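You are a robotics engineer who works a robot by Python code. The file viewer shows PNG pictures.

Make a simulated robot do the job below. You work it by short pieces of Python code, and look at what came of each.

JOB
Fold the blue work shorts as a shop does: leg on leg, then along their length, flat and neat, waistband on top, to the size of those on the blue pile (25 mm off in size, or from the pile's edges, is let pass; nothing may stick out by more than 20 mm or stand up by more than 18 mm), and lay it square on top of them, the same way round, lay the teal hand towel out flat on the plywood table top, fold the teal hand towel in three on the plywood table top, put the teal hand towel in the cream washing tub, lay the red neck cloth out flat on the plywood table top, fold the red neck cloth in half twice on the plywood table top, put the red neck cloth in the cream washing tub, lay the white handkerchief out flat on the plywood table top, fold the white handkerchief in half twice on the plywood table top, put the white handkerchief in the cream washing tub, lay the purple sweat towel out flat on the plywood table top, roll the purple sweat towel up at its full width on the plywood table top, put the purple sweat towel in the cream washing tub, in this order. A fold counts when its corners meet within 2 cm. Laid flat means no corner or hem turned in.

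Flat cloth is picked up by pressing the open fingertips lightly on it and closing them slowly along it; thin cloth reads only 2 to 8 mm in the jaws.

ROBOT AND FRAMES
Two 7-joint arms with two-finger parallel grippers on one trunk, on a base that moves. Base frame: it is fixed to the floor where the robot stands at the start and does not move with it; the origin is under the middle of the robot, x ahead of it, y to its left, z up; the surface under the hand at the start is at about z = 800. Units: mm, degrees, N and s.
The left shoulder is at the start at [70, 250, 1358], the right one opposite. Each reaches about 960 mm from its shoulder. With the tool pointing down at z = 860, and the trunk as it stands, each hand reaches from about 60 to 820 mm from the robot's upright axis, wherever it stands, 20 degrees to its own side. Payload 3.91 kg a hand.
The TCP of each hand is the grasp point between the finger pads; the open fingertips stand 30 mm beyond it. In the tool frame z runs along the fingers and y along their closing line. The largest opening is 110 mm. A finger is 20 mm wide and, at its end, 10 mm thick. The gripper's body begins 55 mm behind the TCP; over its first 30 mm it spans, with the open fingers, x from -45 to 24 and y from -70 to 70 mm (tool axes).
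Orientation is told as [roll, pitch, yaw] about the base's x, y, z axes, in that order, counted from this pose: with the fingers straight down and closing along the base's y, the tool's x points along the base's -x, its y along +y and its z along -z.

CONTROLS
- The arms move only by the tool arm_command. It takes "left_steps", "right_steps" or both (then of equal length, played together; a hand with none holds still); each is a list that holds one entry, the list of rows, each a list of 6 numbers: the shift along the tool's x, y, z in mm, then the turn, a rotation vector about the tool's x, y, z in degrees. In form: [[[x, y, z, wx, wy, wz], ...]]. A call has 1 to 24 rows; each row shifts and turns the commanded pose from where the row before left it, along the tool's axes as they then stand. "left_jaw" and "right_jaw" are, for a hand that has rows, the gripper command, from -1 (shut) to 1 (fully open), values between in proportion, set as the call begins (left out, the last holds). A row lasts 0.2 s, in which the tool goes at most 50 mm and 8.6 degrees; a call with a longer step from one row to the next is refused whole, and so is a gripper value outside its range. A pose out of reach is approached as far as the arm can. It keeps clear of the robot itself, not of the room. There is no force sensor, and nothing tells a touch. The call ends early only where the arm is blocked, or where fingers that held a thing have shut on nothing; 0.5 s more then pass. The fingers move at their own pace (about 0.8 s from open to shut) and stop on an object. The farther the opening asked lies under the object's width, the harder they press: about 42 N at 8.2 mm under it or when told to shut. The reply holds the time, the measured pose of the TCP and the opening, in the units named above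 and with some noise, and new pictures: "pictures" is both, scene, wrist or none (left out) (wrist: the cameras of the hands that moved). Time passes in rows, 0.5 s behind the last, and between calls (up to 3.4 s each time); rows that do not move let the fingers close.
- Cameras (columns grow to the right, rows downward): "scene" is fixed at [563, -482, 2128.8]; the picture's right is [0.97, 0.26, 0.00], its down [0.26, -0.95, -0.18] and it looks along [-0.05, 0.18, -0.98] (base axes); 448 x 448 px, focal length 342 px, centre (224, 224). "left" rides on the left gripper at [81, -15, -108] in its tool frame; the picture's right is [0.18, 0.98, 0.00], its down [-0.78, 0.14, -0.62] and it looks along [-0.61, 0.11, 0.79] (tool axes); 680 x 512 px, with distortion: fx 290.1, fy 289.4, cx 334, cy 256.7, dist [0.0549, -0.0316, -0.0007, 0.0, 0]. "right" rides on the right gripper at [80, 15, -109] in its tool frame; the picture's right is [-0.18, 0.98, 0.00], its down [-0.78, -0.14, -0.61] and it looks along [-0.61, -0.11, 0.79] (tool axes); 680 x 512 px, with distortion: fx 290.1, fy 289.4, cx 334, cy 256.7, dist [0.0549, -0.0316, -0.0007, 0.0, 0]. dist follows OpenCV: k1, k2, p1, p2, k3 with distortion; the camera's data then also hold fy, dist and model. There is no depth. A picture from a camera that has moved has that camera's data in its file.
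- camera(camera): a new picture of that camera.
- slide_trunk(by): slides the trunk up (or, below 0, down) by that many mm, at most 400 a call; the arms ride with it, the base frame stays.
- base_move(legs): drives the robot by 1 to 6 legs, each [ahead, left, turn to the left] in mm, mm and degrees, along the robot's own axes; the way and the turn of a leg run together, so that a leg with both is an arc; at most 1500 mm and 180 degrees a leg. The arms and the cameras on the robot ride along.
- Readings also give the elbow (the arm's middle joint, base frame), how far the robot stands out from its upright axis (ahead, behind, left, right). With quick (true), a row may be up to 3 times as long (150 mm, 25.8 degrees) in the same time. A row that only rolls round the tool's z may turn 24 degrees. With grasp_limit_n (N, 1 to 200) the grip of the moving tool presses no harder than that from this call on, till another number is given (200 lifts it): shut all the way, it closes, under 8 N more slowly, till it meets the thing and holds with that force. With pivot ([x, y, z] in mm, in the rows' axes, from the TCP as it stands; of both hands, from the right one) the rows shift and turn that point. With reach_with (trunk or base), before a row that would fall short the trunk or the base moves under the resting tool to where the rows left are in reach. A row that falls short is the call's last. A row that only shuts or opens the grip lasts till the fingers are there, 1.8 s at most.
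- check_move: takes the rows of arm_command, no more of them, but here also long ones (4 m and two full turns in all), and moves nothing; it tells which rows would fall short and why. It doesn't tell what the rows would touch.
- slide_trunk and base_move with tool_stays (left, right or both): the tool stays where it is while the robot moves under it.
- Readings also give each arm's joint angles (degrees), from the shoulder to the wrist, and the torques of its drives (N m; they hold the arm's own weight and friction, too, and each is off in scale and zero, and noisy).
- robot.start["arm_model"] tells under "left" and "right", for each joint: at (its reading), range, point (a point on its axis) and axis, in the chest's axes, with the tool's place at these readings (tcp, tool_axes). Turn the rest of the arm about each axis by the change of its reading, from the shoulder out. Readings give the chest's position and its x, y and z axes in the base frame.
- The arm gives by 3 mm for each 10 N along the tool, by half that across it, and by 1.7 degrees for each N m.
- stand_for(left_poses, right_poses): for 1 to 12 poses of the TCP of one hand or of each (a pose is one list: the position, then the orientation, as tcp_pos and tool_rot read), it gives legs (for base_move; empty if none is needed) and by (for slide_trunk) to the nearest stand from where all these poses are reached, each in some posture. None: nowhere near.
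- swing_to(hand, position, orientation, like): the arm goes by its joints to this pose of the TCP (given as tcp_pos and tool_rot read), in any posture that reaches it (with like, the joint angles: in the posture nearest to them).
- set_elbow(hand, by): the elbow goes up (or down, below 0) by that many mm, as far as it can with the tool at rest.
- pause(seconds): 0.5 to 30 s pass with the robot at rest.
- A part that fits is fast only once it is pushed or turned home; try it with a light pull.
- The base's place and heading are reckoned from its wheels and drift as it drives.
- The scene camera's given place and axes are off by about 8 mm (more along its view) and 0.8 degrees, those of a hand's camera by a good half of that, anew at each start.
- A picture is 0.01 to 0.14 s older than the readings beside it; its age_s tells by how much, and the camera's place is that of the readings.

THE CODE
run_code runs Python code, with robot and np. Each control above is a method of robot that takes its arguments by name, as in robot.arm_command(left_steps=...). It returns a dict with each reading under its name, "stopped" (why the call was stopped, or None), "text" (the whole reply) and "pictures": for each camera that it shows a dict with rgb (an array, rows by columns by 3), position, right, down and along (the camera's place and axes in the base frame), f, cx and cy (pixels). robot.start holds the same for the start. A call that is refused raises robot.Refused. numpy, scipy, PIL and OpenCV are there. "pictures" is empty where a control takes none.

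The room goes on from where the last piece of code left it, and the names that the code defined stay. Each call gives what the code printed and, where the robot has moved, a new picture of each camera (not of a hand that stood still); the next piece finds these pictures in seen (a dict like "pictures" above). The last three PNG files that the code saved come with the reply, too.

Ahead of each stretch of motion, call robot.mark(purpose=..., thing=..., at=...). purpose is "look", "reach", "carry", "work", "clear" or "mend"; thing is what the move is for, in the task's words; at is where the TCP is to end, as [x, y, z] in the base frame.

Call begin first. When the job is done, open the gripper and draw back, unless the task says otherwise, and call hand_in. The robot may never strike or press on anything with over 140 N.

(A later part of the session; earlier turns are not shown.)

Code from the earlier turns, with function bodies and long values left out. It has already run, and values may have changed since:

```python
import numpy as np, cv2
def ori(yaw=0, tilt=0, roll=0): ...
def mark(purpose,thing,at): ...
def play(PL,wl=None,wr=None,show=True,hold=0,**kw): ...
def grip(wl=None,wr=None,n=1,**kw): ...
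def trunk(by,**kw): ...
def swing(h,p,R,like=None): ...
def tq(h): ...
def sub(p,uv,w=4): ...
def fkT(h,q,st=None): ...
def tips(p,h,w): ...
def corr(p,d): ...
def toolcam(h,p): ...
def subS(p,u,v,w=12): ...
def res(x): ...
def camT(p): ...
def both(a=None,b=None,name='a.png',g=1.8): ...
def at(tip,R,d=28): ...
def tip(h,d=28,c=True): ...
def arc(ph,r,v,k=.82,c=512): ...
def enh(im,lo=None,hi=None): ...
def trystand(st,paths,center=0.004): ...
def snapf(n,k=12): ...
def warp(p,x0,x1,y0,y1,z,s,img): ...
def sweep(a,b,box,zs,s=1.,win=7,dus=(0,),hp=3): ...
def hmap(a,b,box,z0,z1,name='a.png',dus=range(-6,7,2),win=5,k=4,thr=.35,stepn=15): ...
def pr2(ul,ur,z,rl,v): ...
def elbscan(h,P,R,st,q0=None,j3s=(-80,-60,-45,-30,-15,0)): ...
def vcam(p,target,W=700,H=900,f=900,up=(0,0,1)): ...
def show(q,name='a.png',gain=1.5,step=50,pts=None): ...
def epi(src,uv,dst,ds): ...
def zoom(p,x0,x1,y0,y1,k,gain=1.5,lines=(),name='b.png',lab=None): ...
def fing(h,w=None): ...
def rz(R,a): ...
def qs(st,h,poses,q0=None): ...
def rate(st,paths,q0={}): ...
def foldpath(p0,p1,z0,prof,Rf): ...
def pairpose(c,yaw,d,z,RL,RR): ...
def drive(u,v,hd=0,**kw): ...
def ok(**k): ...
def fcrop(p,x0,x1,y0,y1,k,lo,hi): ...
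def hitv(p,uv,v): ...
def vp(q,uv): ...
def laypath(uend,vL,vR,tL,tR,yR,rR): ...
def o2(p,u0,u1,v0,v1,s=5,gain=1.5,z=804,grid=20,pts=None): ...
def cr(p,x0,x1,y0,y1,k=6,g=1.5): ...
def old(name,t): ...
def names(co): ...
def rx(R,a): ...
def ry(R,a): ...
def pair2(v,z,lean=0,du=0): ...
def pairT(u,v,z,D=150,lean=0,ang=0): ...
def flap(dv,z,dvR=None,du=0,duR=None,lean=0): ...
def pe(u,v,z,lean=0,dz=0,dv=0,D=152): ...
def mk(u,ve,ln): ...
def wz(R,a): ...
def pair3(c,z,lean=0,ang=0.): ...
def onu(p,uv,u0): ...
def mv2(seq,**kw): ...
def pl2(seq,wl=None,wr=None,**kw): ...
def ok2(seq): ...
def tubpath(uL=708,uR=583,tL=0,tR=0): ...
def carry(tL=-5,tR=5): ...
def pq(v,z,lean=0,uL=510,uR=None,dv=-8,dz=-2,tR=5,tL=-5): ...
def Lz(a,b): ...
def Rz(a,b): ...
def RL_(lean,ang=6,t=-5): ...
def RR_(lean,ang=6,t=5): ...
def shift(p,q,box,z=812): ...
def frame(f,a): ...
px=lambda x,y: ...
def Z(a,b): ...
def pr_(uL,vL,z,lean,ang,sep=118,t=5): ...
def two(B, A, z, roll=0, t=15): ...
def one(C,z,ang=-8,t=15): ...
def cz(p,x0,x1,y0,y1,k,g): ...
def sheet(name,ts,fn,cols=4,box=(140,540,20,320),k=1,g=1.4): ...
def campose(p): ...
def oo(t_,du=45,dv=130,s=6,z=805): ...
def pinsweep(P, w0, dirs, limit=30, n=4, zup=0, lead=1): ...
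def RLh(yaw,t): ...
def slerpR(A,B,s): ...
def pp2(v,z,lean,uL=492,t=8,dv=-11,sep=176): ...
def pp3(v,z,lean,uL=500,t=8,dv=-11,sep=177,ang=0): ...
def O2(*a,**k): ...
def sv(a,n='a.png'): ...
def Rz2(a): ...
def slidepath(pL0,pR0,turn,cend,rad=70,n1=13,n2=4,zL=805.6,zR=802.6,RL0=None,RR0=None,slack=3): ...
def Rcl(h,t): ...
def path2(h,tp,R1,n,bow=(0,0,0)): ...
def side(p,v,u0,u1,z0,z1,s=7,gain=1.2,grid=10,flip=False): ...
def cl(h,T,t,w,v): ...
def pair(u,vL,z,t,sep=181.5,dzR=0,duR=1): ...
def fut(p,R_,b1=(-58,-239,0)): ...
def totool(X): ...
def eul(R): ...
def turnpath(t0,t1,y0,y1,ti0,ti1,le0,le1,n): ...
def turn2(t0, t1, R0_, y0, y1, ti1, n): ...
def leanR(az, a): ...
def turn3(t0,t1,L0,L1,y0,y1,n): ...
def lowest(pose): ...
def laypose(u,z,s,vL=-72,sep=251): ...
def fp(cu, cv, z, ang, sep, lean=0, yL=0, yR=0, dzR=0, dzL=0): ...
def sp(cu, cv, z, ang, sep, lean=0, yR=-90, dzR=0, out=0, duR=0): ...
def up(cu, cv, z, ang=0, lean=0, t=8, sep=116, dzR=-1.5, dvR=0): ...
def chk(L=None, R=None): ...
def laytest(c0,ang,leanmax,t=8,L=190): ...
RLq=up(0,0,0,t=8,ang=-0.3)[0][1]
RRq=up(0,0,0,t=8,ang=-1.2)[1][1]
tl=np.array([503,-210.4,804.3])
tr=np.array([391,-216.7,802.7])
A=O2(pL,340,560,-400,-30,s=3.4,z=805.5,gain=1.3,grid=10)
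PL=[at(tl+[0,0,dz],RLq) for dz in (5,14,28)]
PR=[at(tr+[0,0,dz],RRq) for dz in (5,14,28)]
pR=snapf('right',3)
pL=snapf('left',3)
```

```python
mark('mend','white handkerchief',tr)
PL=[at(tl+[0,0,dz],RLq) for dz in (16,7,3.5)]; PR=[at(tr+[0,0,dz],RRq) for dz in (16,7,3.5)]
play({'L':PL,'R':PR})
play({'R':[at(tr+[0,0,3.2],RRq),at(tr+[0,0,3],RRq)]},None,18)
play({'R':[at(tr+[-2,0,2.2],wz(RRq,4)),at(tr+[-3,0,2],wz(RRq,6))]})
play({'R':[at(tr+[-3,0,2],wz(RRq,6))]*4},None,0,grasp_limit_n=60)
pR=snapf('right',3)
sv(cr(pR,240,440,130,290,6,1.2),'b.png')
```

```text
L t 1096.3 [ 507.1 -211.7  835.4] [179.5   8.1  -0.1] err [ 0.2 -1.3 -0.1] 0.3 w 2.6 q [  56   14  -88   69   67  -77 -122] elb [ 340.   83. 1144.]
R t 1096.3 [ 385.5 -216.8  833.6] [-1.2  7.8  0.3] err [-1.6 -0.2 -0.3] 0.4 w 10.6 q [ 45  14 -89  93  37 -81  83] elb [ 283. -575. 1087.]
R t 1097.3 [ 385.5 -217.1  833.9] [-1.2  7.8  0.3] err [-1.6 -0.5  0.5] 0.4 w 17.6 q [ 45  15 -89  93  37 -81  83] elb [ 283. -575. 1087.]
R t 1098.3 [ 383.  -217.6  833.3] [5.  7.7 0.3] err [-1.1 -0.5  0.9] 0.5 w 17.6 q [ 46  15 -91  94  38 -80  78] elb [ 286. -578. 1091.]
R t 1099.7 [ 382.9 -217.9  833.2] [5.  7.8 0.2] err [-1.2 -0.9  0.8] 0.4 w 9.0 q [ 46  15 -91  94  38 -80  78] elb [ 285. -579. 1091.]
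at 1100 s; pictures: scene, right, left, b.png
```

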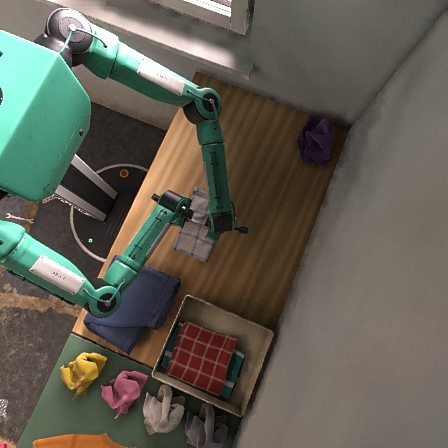

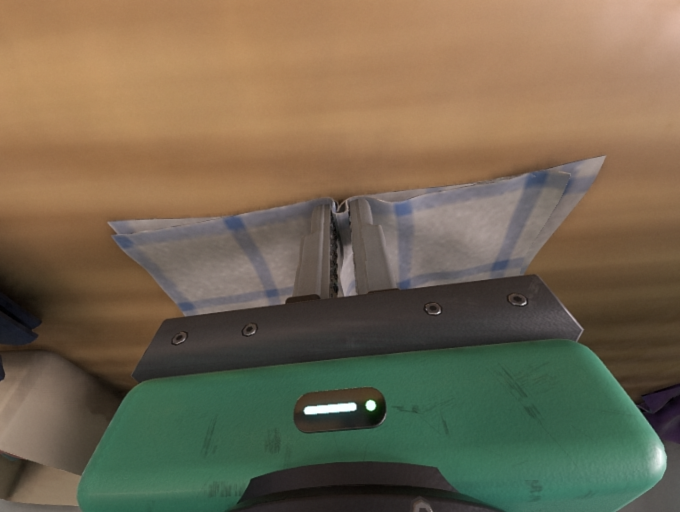

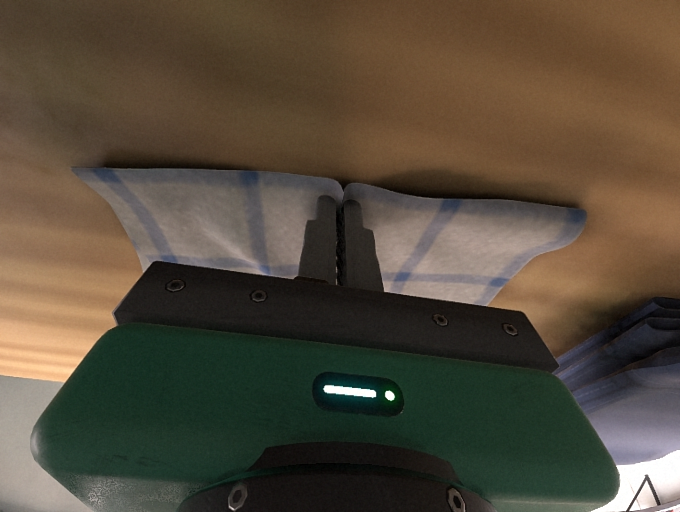

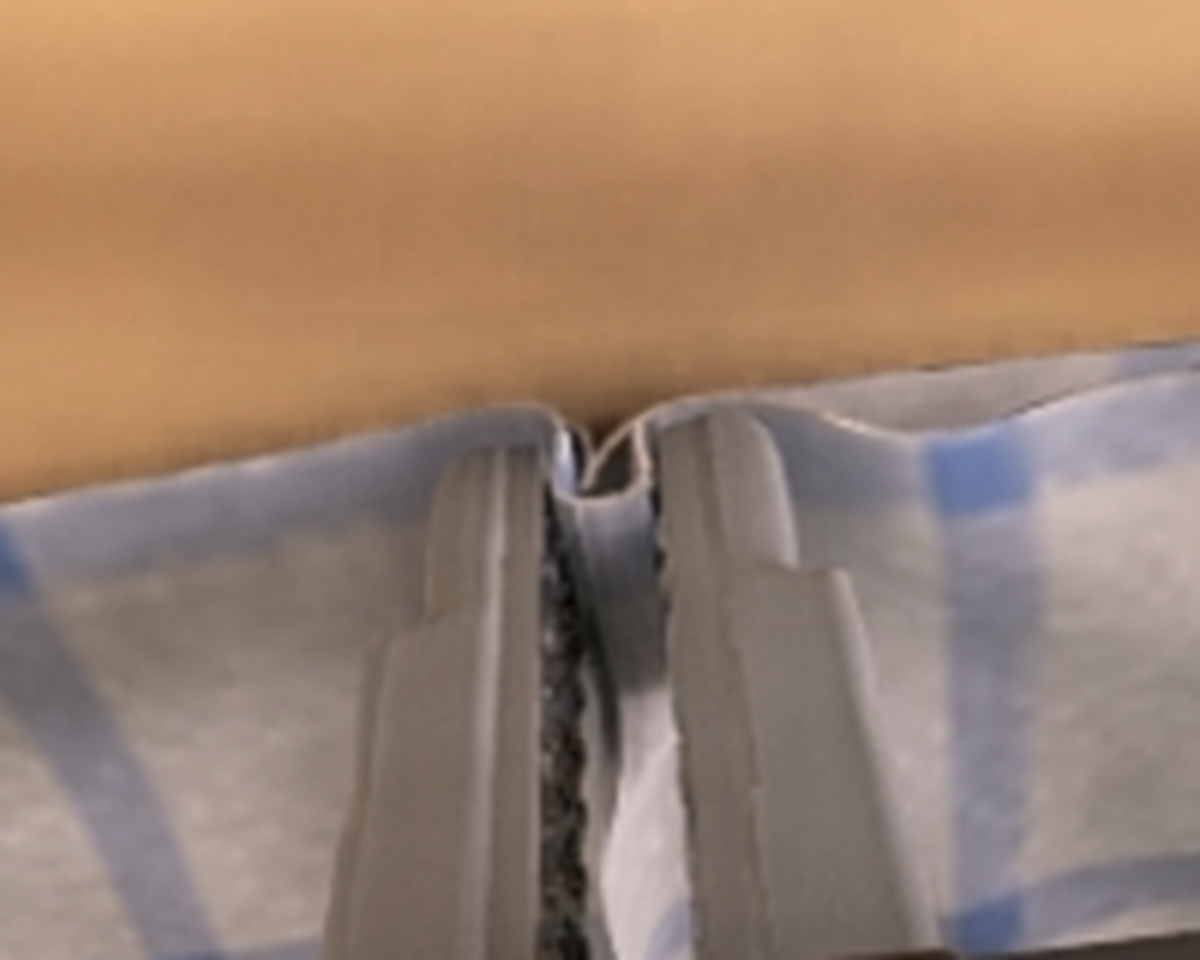

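```python
play({'R':[at(tr+[-3,0,4],wz(RRq,5)),at(tr+[-3,0,5],wz(RRq,3))]},None,20)
play({'R':[at(tr+[4,0,5.5],wz(RRq,1)),at(tr+[14,0,5.5],RRq),at(tr+[21,0,4.5],RRq)]})
pR=snapf('right',3); sv(cr(pR,240,440,110,290,6,1.2),'a.png')
```

```text
R t 1100.4 [ 383.4 -217.6  835. ] [2.3 7.6 0.2] err [-0.7 -0.8 -0.4] 0.7 w 19.8 q [ 45  15 -90  94  38 -81  80] elb [ 284. -578. 1089.]
R t 1101.4 [ 407.2 -217.5  835.4] [-0.7  8.   0.4] err [-0.9 -0.9  0.5] 0.6 w 19.8 q [ 46  14 -89  91  39 -80  81] elb [ 290. -573. 1093.]
at 1101 s; pictures: scene, right, a.png
```

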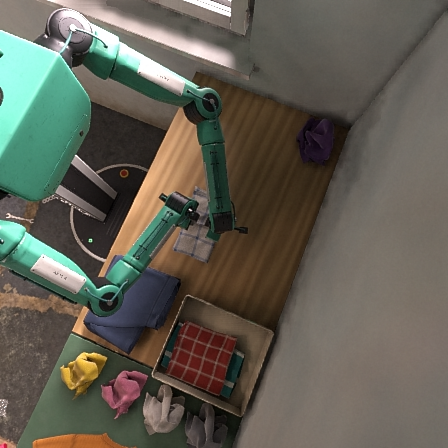

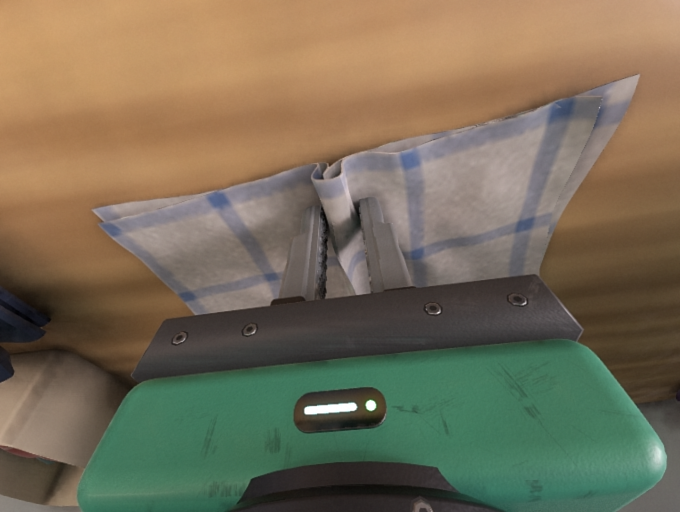

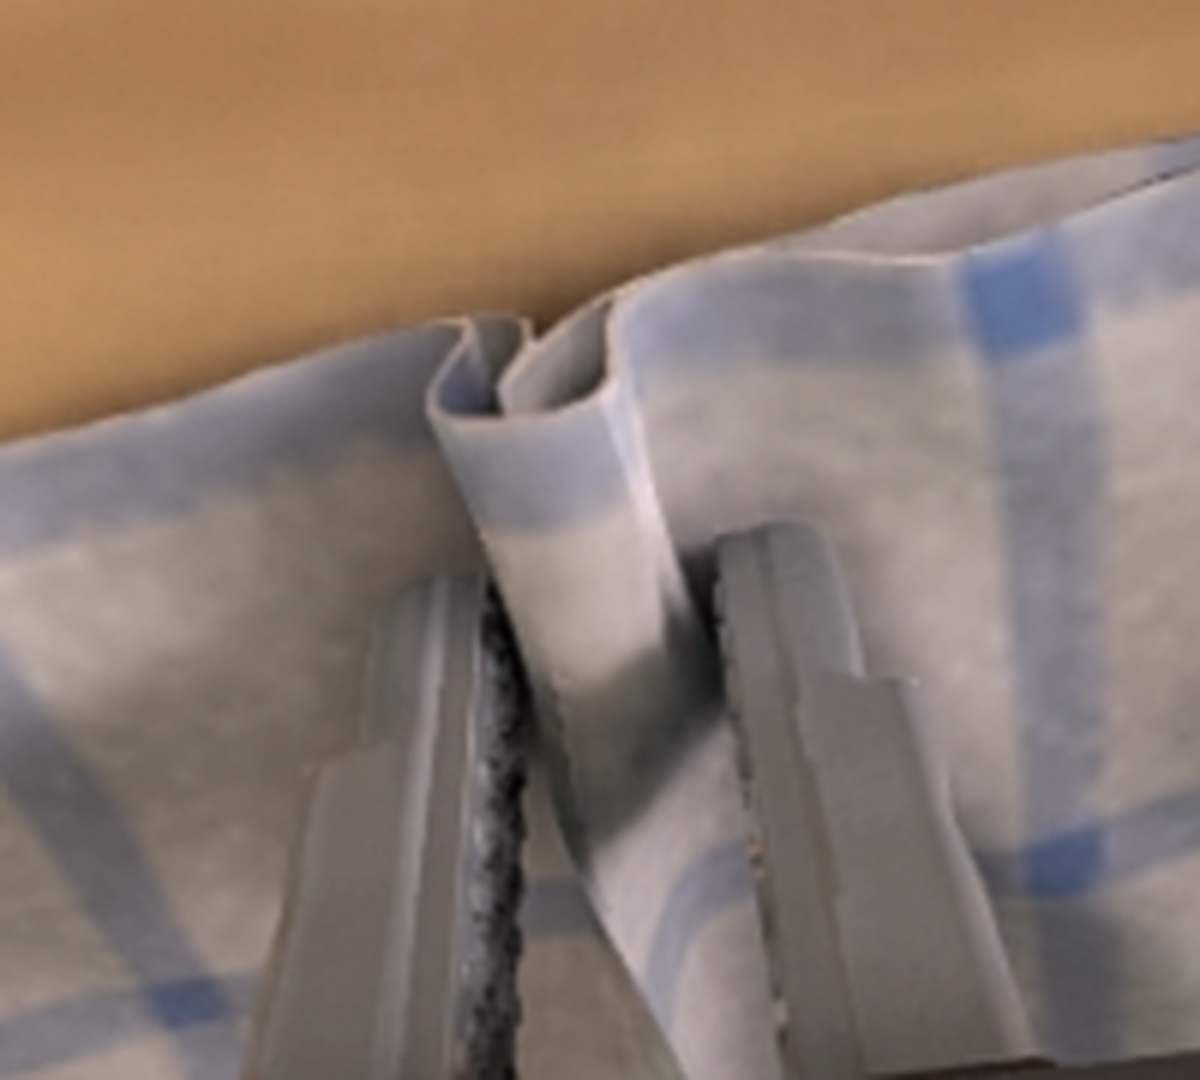

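```python
play({'R':[at(tr+[22,-1,3],RRq)]*5},None,0,grasp_limit_n=60)
pR=snapf('right',3); sv(cr(pR,240,440,110,290,6,1.2),'a.png')
```

```text
R t 1102.5 [ 408.2 -218.3  834.6] [-1.1  7.9  0.2] err [-0.9 -0.7  1.2] 0.3 w 2.9 q [ 46  14 -89  90  39 -80  81] elb [ 290. -572. 1093.]
at 1103 s; pictures: scene, right, a.png
```

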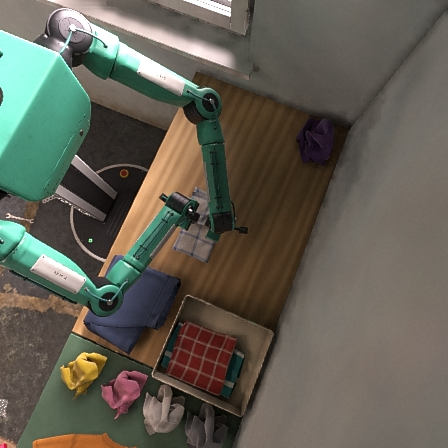

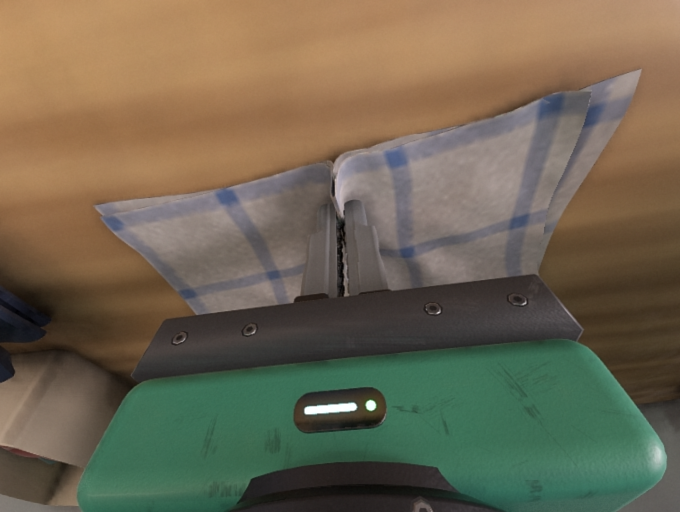

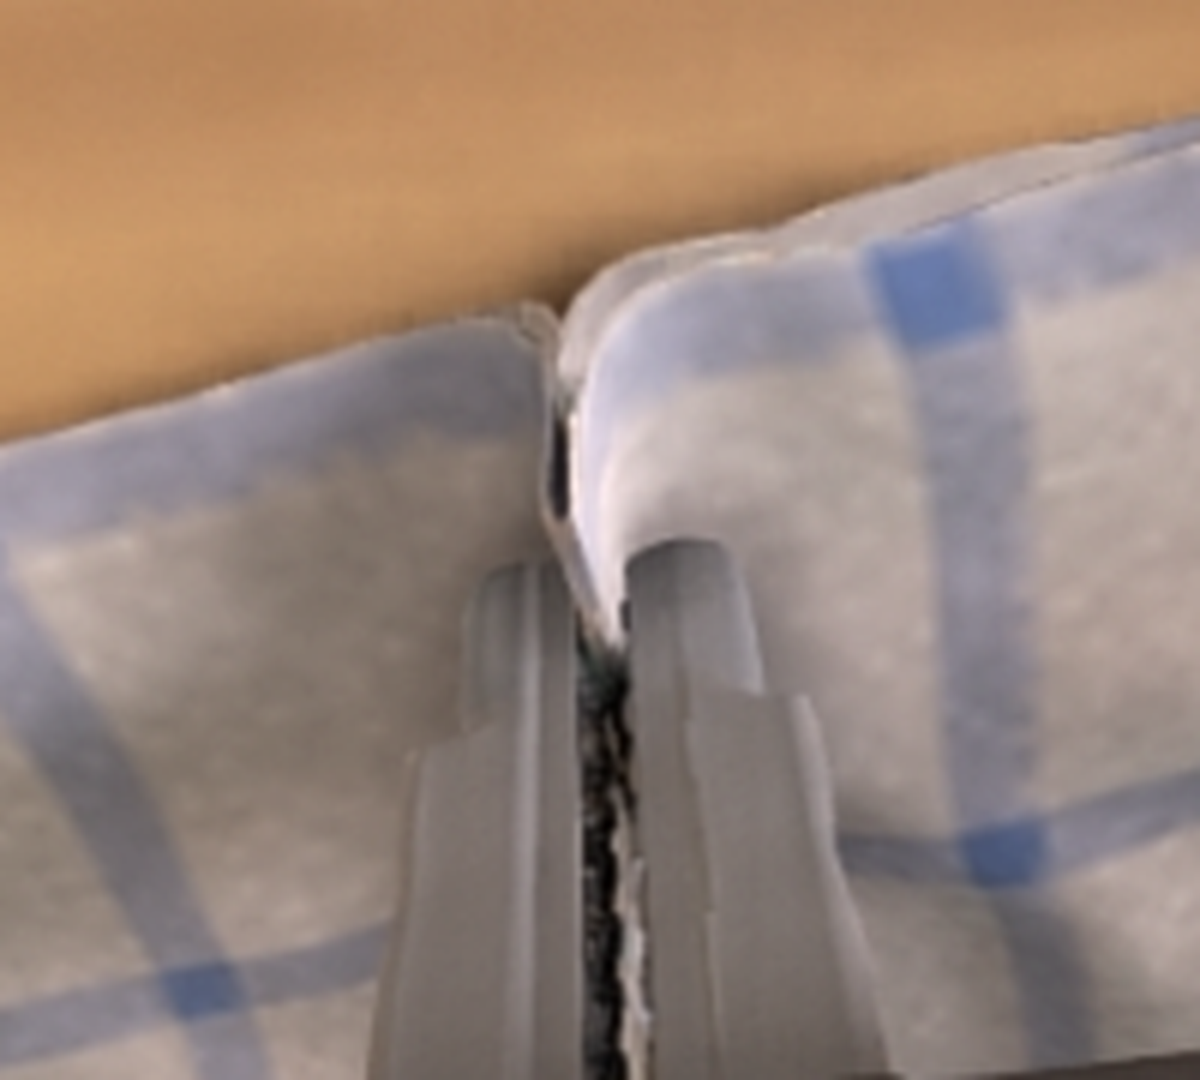

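```python
pR=snapf('right',8); pL=snapf('left',4)
sv(np.hstack([cr(pR,85,165,190,250,8,1.2),cr(pR,570,650,60,120,8,1.2)]),'b.png'); B=O2(pR,340,480,-380,-50,s=4,z=804.5,gain=1.3,grid=10)
print(tip('R',c=False),pR['position'])
```

```text
[ 412.  -218.3  806.9] [ 310.7 -206.7  935.7]
at 1103 s; pictures: b.png, _o.png
```

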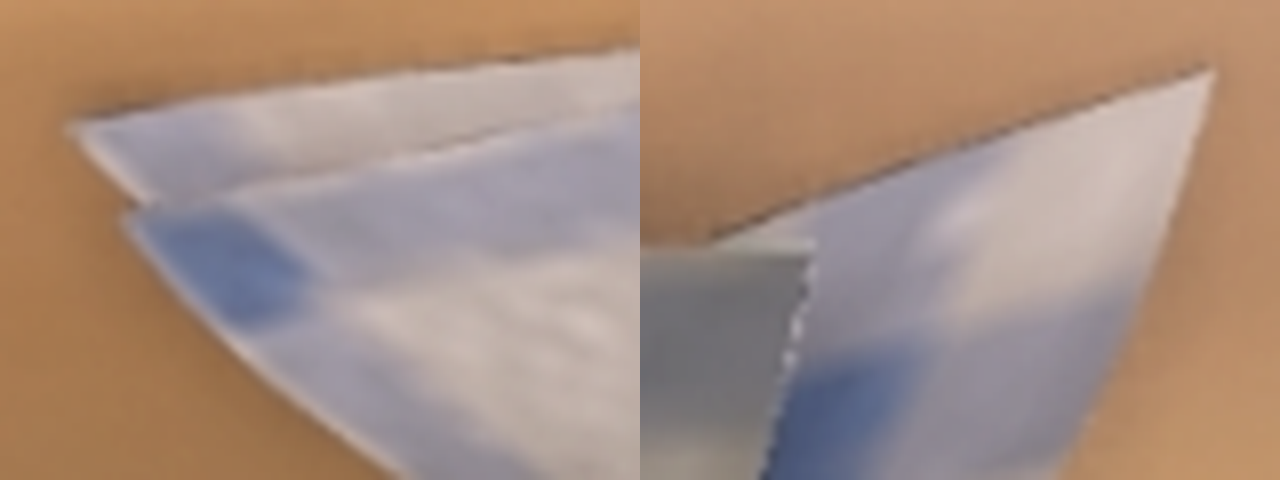

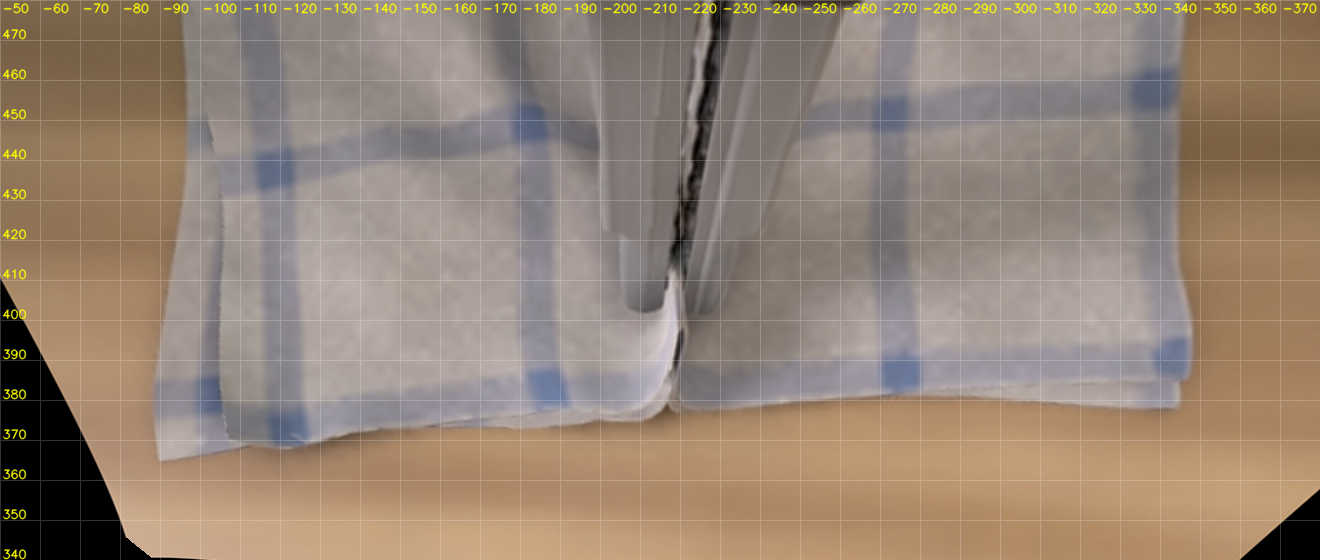

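```python
mark('mend','white handkerchief',[443,-135,806])
tL,tR=tip('L'),tip('R')
PL=[at(tL+[0,0,1.5],RLq),at(tL+[0,0,3],RLq),at(tL+[2,0,14],RLq),at(tL+[4,0,34],RLq),at(tL+[6,2,50],RLq)]
PR=[at(tR+[0,0,2],RRq),at(tR+[0,0,3.5],RRq),at(tR+[-2,0,14],RRq),at(tR+[-5,0,34],RRq),at(tR+[-8,-2,50],RRq)]
play({'L':PL,'R':PR},20,20)
RLf=ori(-90,0,0); RRf=ori(90,0,0)
PL=path2('L',[443,-130,850],RLf,14,bow=(45,35,15)); PR=path2('R',[452,-312,850],RRf,14,bow=(-50,-40,15))
if ok(L=PL,R=PR): play({'L':PL,'R':PR},100,100)
pR=snapf('right',5); pL=snapf('left',5); pS=snapf('scene',5)
A=O2(pL,340,560,-240,-60,s=3.6,z=805.5,gain=1.3,grid=10); B=O2(pR,340,560,-380,-200,s=3.6,z=804.5,gain=1.3,grid=10)
sv(np.hstack([A,B]),'_o.png')
```

```text
L t 1104.1 [ 513.6 -208.9  885.2] [179.6   8.1  -0.1] err [ 0.7 -0.4 -0.3] 0.2 w 19.5 q [  59   16  -86   75   69  -82 -120] elb [ 349.   98. 1164.]
R t 1104.1 [ 400.3 -220.4  883.2] [-1.1  7.9  0.3] err [-0.8 -0.8 -0.2] 0.3 w 19.8 q [ 48  16 -86  98  41 -86  83] elb [ 298. -583. 1104.]
13 rows: every row is in reach
L t 1107.9 [ 443.7 -131.1  877.9] [-90.1   0.1   0.2] err [ 0.7 -1.1 -0.1] 0.2 w 99.8 q [ 45  31 -77  98  51 -84 -25] elb [ 271.  196. 1121.]
R t 1107.9 [ 451.5 -312.3  877.5] [90.   0.3  0.1] err [-0.5 -0.3 -0.5] 0.3 w 99.8 q [  64   24 -102   93   64  -70  -15] elb [ 340. -642. 1201.]
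at 1108 s; pictures: scene, right, left, _o.png, _o.png
```

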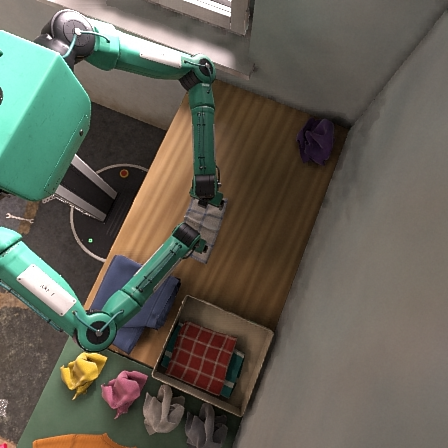

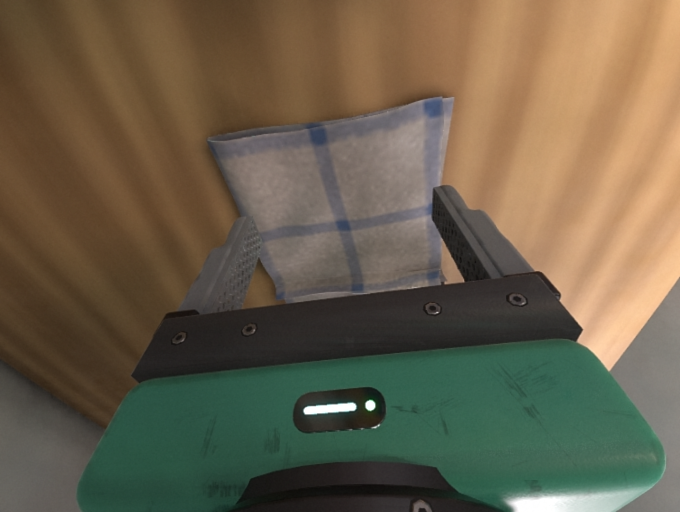

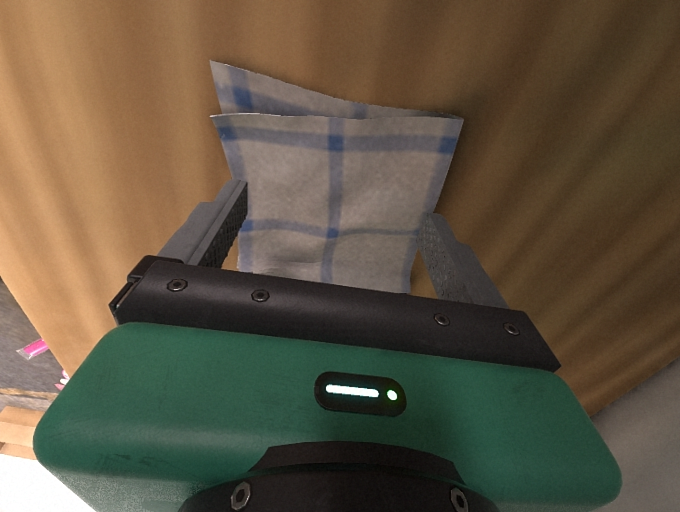

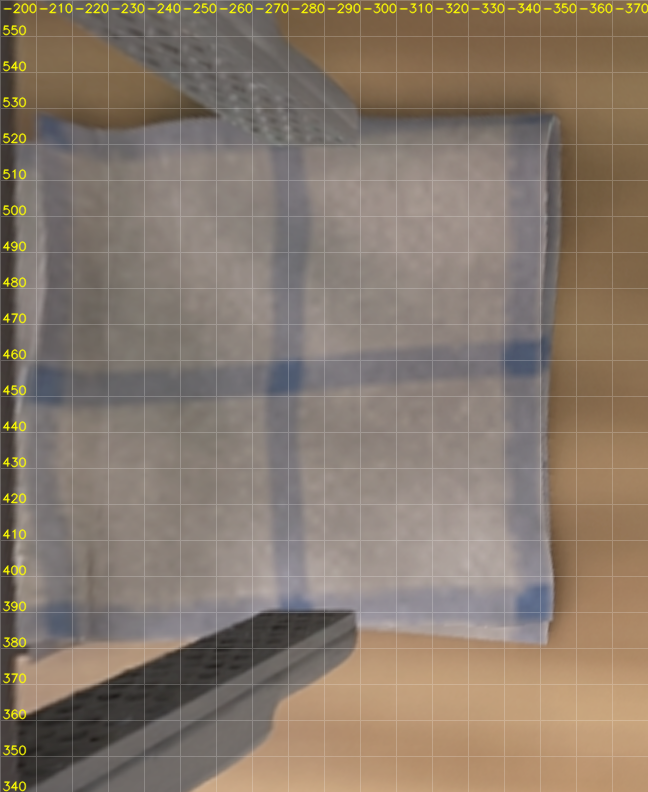

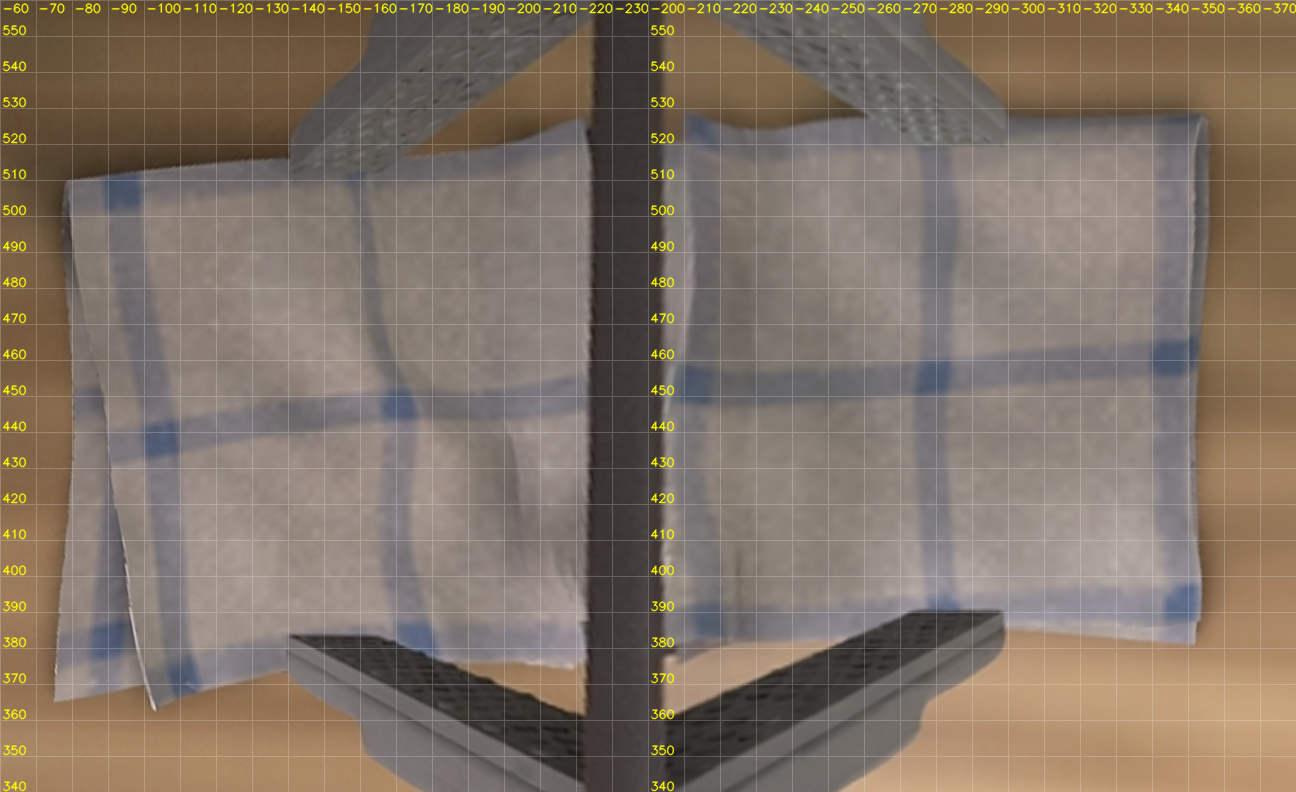

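```python
PL=[at([444,-130,z],RLf) for z in (835,818,809,805.5,804.5,804.5)]; PR=[at([456.5,-312,z],RRf) for z in (835,818,808,803.5,802,802)]
for i in range(1,11):
    s=i/10; PL.append(at([444+9*s,-130+39*s,804.5],ori(-90-9*s,0,0))); PR.append(at([456.5-2*s,-312,802],RRf))
if ok(L=PL,R=PR): play({'L':PL,'R':PR})
pR=snapf('right',5); pL=snapf('left',5); pS=snapf('scene',5)
A=O2(pL,340,560,-200,-20,s=3.6,z=805.5,gain=1.3,grid=10); B=O2(pR,340,560,-380,-200,s=3.6,z=804.5,gain=1.3,grid=10)
sv(np.hstack([A,B]),'a.png'); O2(pS,330,570,-400,-20,s=3,z=805,gain=1.3,grid=50); print(tip('L',c=False),tip('R',c=False))
```

```text
3 rows: every row is in reach
L t 1111.5 [453.1 -93.6 833.9] [-99.1   0.3   0.1] err [ 0.1 -2.6  1.4] 0.3 w 99.8 q [ 44  34 -79  92  51 -77 -39] elb [ 260.  211. 1121.]
R t 1111.5 [ 454.5 -311.9  832.9] [89.9  0.3 -0.2] err [0.  0.1 2.9] 0.4 w 99.8 q [  61   22 -102   87   62  -67  -17] elb [ 333. -629. 1178.]
[453.1 -93.7 805.9] [ 454.6 -311.8  804.9]
at 1112 s; pictures: scene, right, left, a.png, _o.png
```

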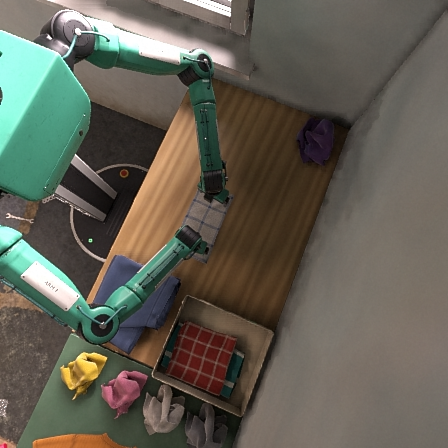

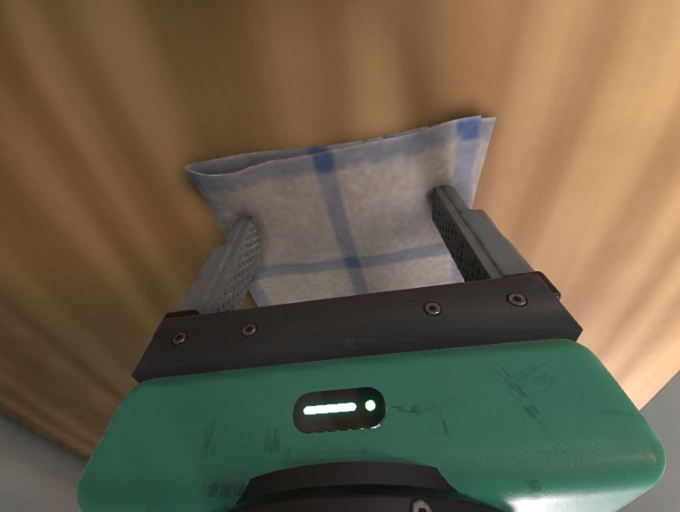

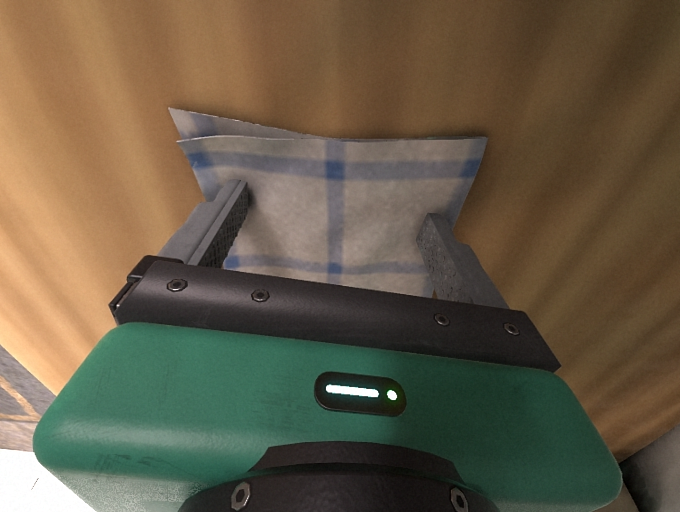

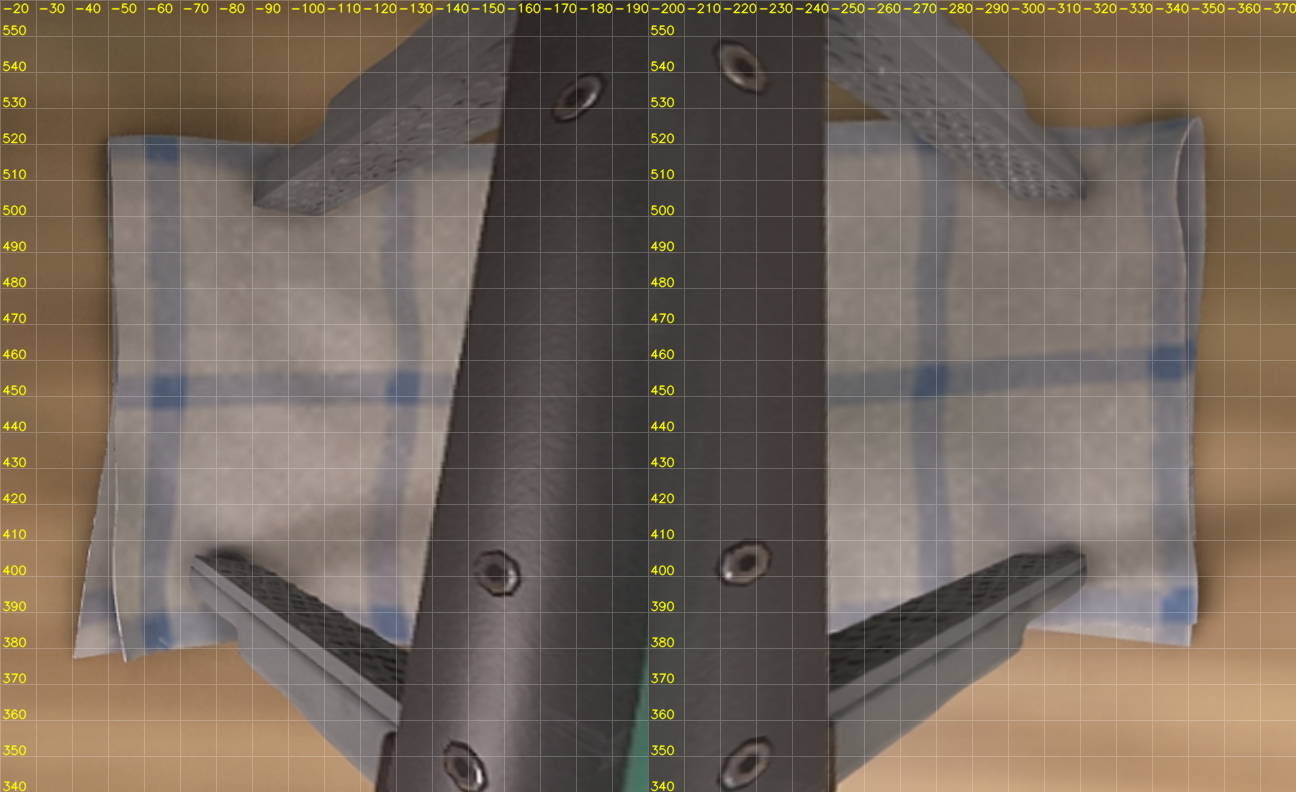

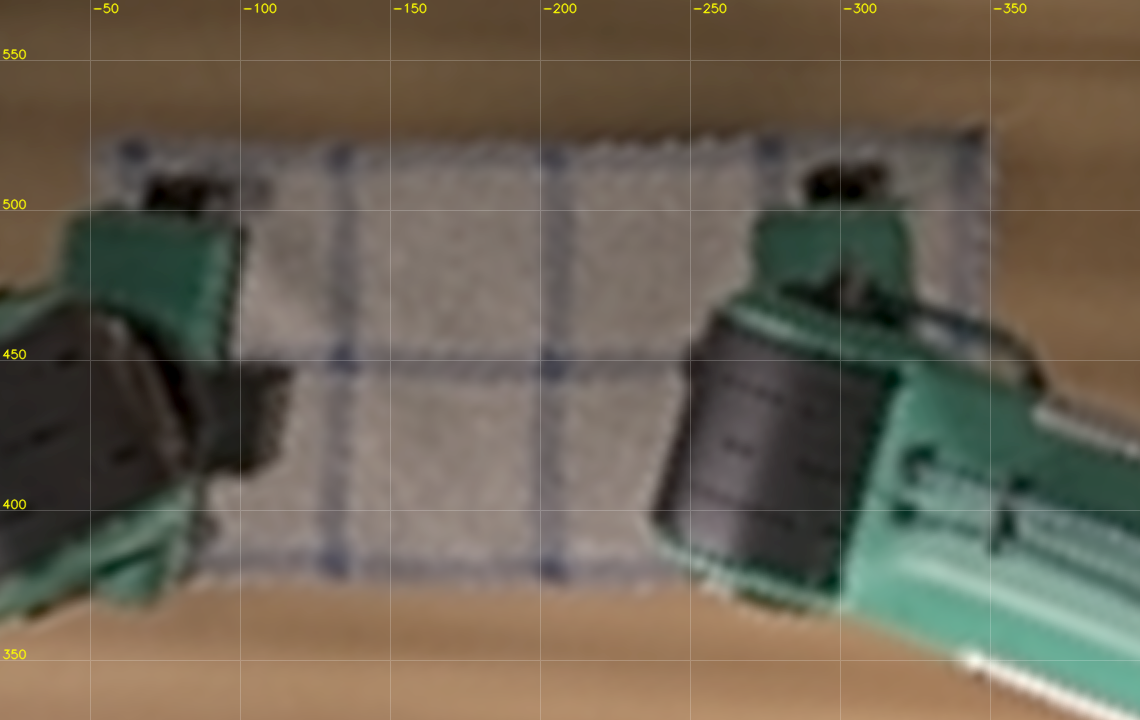

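```python
RRk=ry(ori(90,0,0),-2.5)   # far finger raised
yk=RRk[:,1]; print(yk)
def rk(u_in,z): return at(np.array([u_in,-343,z])-yk*50,RRk)   # inner tip edge of the near finger
print(rk(386,802.3)[0], 'tool y toward robot:',yk[0]<0)
PR=[at([454.5,-312,808],RRf),at([452,-316,813],ry(RRf,-1)),rk(392,813),rk(386,812),rk(385.8,806),rk(385.8,803.8)]
if ok(R=PR): play({'R':PR})
pR=snapf('right',5)
sv(cr(pR,400,520,140,240,9,1.2),'a.png'); print(tip('R',c=False)+yk*50)
```

```text
[-1.  0. -0.]
[ 434.7 -343.   832.5] tool y toward robot: True
2 rows: every row is in reach
R t 1113.0 [ 433.9 -343.3  834.4] [89.9 -0.  -2. ] err [-0.6 -0.3  0.4] 0.5 w 99.8 q [  61   28 -104   94   58  -66  -14] elb [ 321. -662. 1185.]
[ 384.9 -343.3  804.2]
at 1113 s; pictures: scene, right, a.png
```

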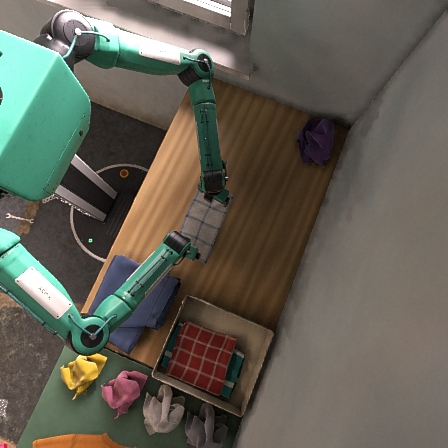

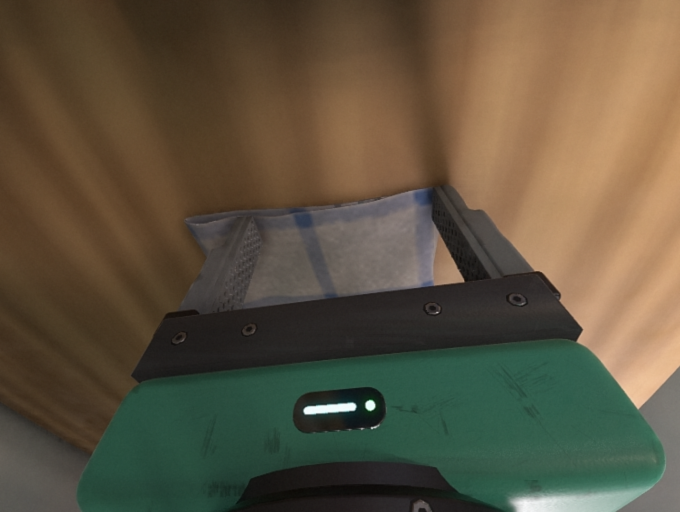

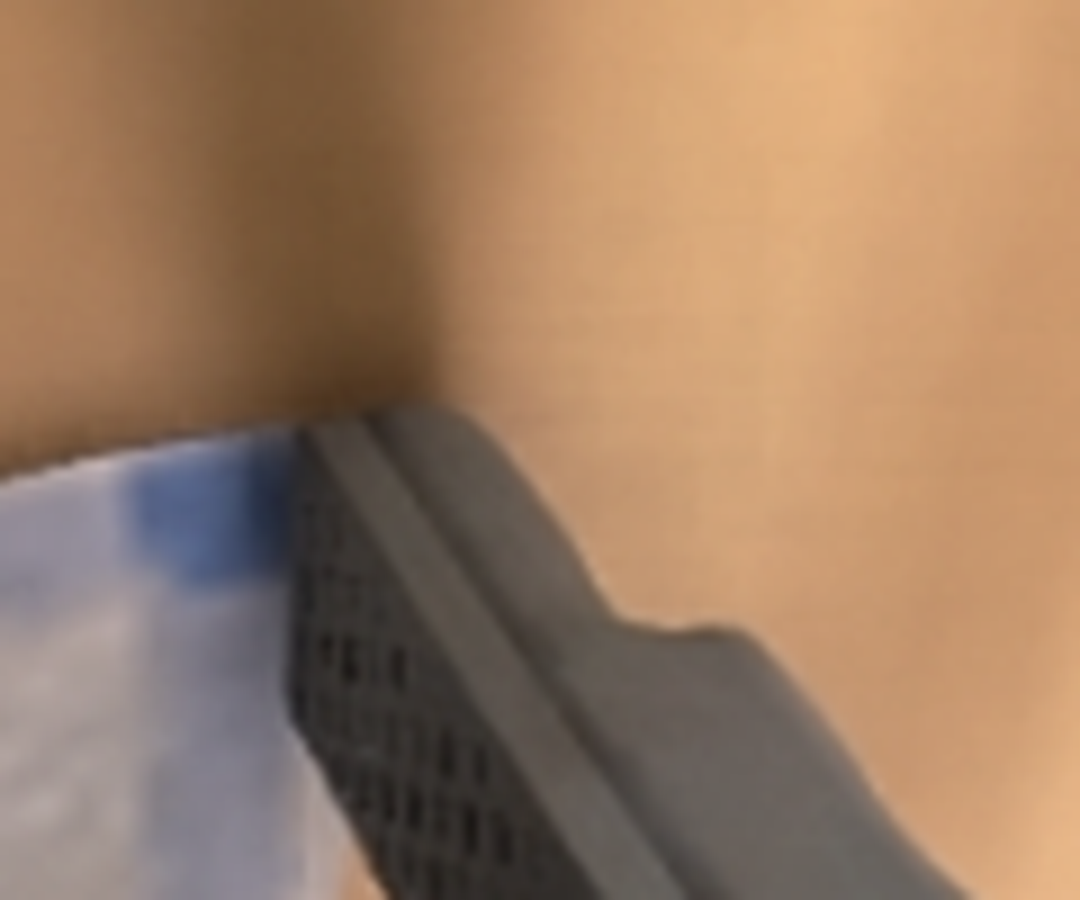

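```python
tL=tip('L'); R9=ori(-99,0,0); far=tL+R9[:,1]*55
print(R9[:,1])
PL=[at(tL,R9)]*2; PR=[rk(385.5,801.3)]*2
for a in (1,2,3,3.8):
    Rn=ori(-99-a,0,0); PL.append(at(far-Rn[:,1]*55+[0,0,0.3],Rn)); PR.append(rk(385.5,801.3))
play({'L':PL,'R':PR})
pR=snapf('right',5); pL=snapf('left',5); pS=snapf('scene',5)
A=O2(pL,340,560,-200,-20,s=3.6,z=805.5,gain=1.3,grid=10); B=O2(pR,340,560,-380,-200,s=3.6,z=804.5,gain=1.3,grid=10)
sv(np.hstack([A,B]),'a.png'); O2(pS,330,570,-400,-20,s=3,z=805,gain=1.3,grid=50); print(tip('L',c=False),tip('R',c=False))
```

```text
[ 1.  -0.2  0. ]
L t 1114.6 [454.1 -89.3 834.2] [-102.6    0.3    0. ] err [ 0.4 -1.9  1.4] 0.4 w 99.8 q [ 45  34 -79  92  52 -76 -42] elb [ 260.  214. 1124.]
R t 1114.6 [ 434.  -343.2  833.9] [89.9  0.1 -1.6] err [-0.2 -0.2  2.4] 0.9 w 99.5 q [  61   27 -104   93   58  -66  -14] elb [ 321. -662. 1185.]
[454.1 -89.4 806.2] [ 434.8 -343.1  805.9]
at 1115 s; pictures: scene, left, a.png, _o.png
```

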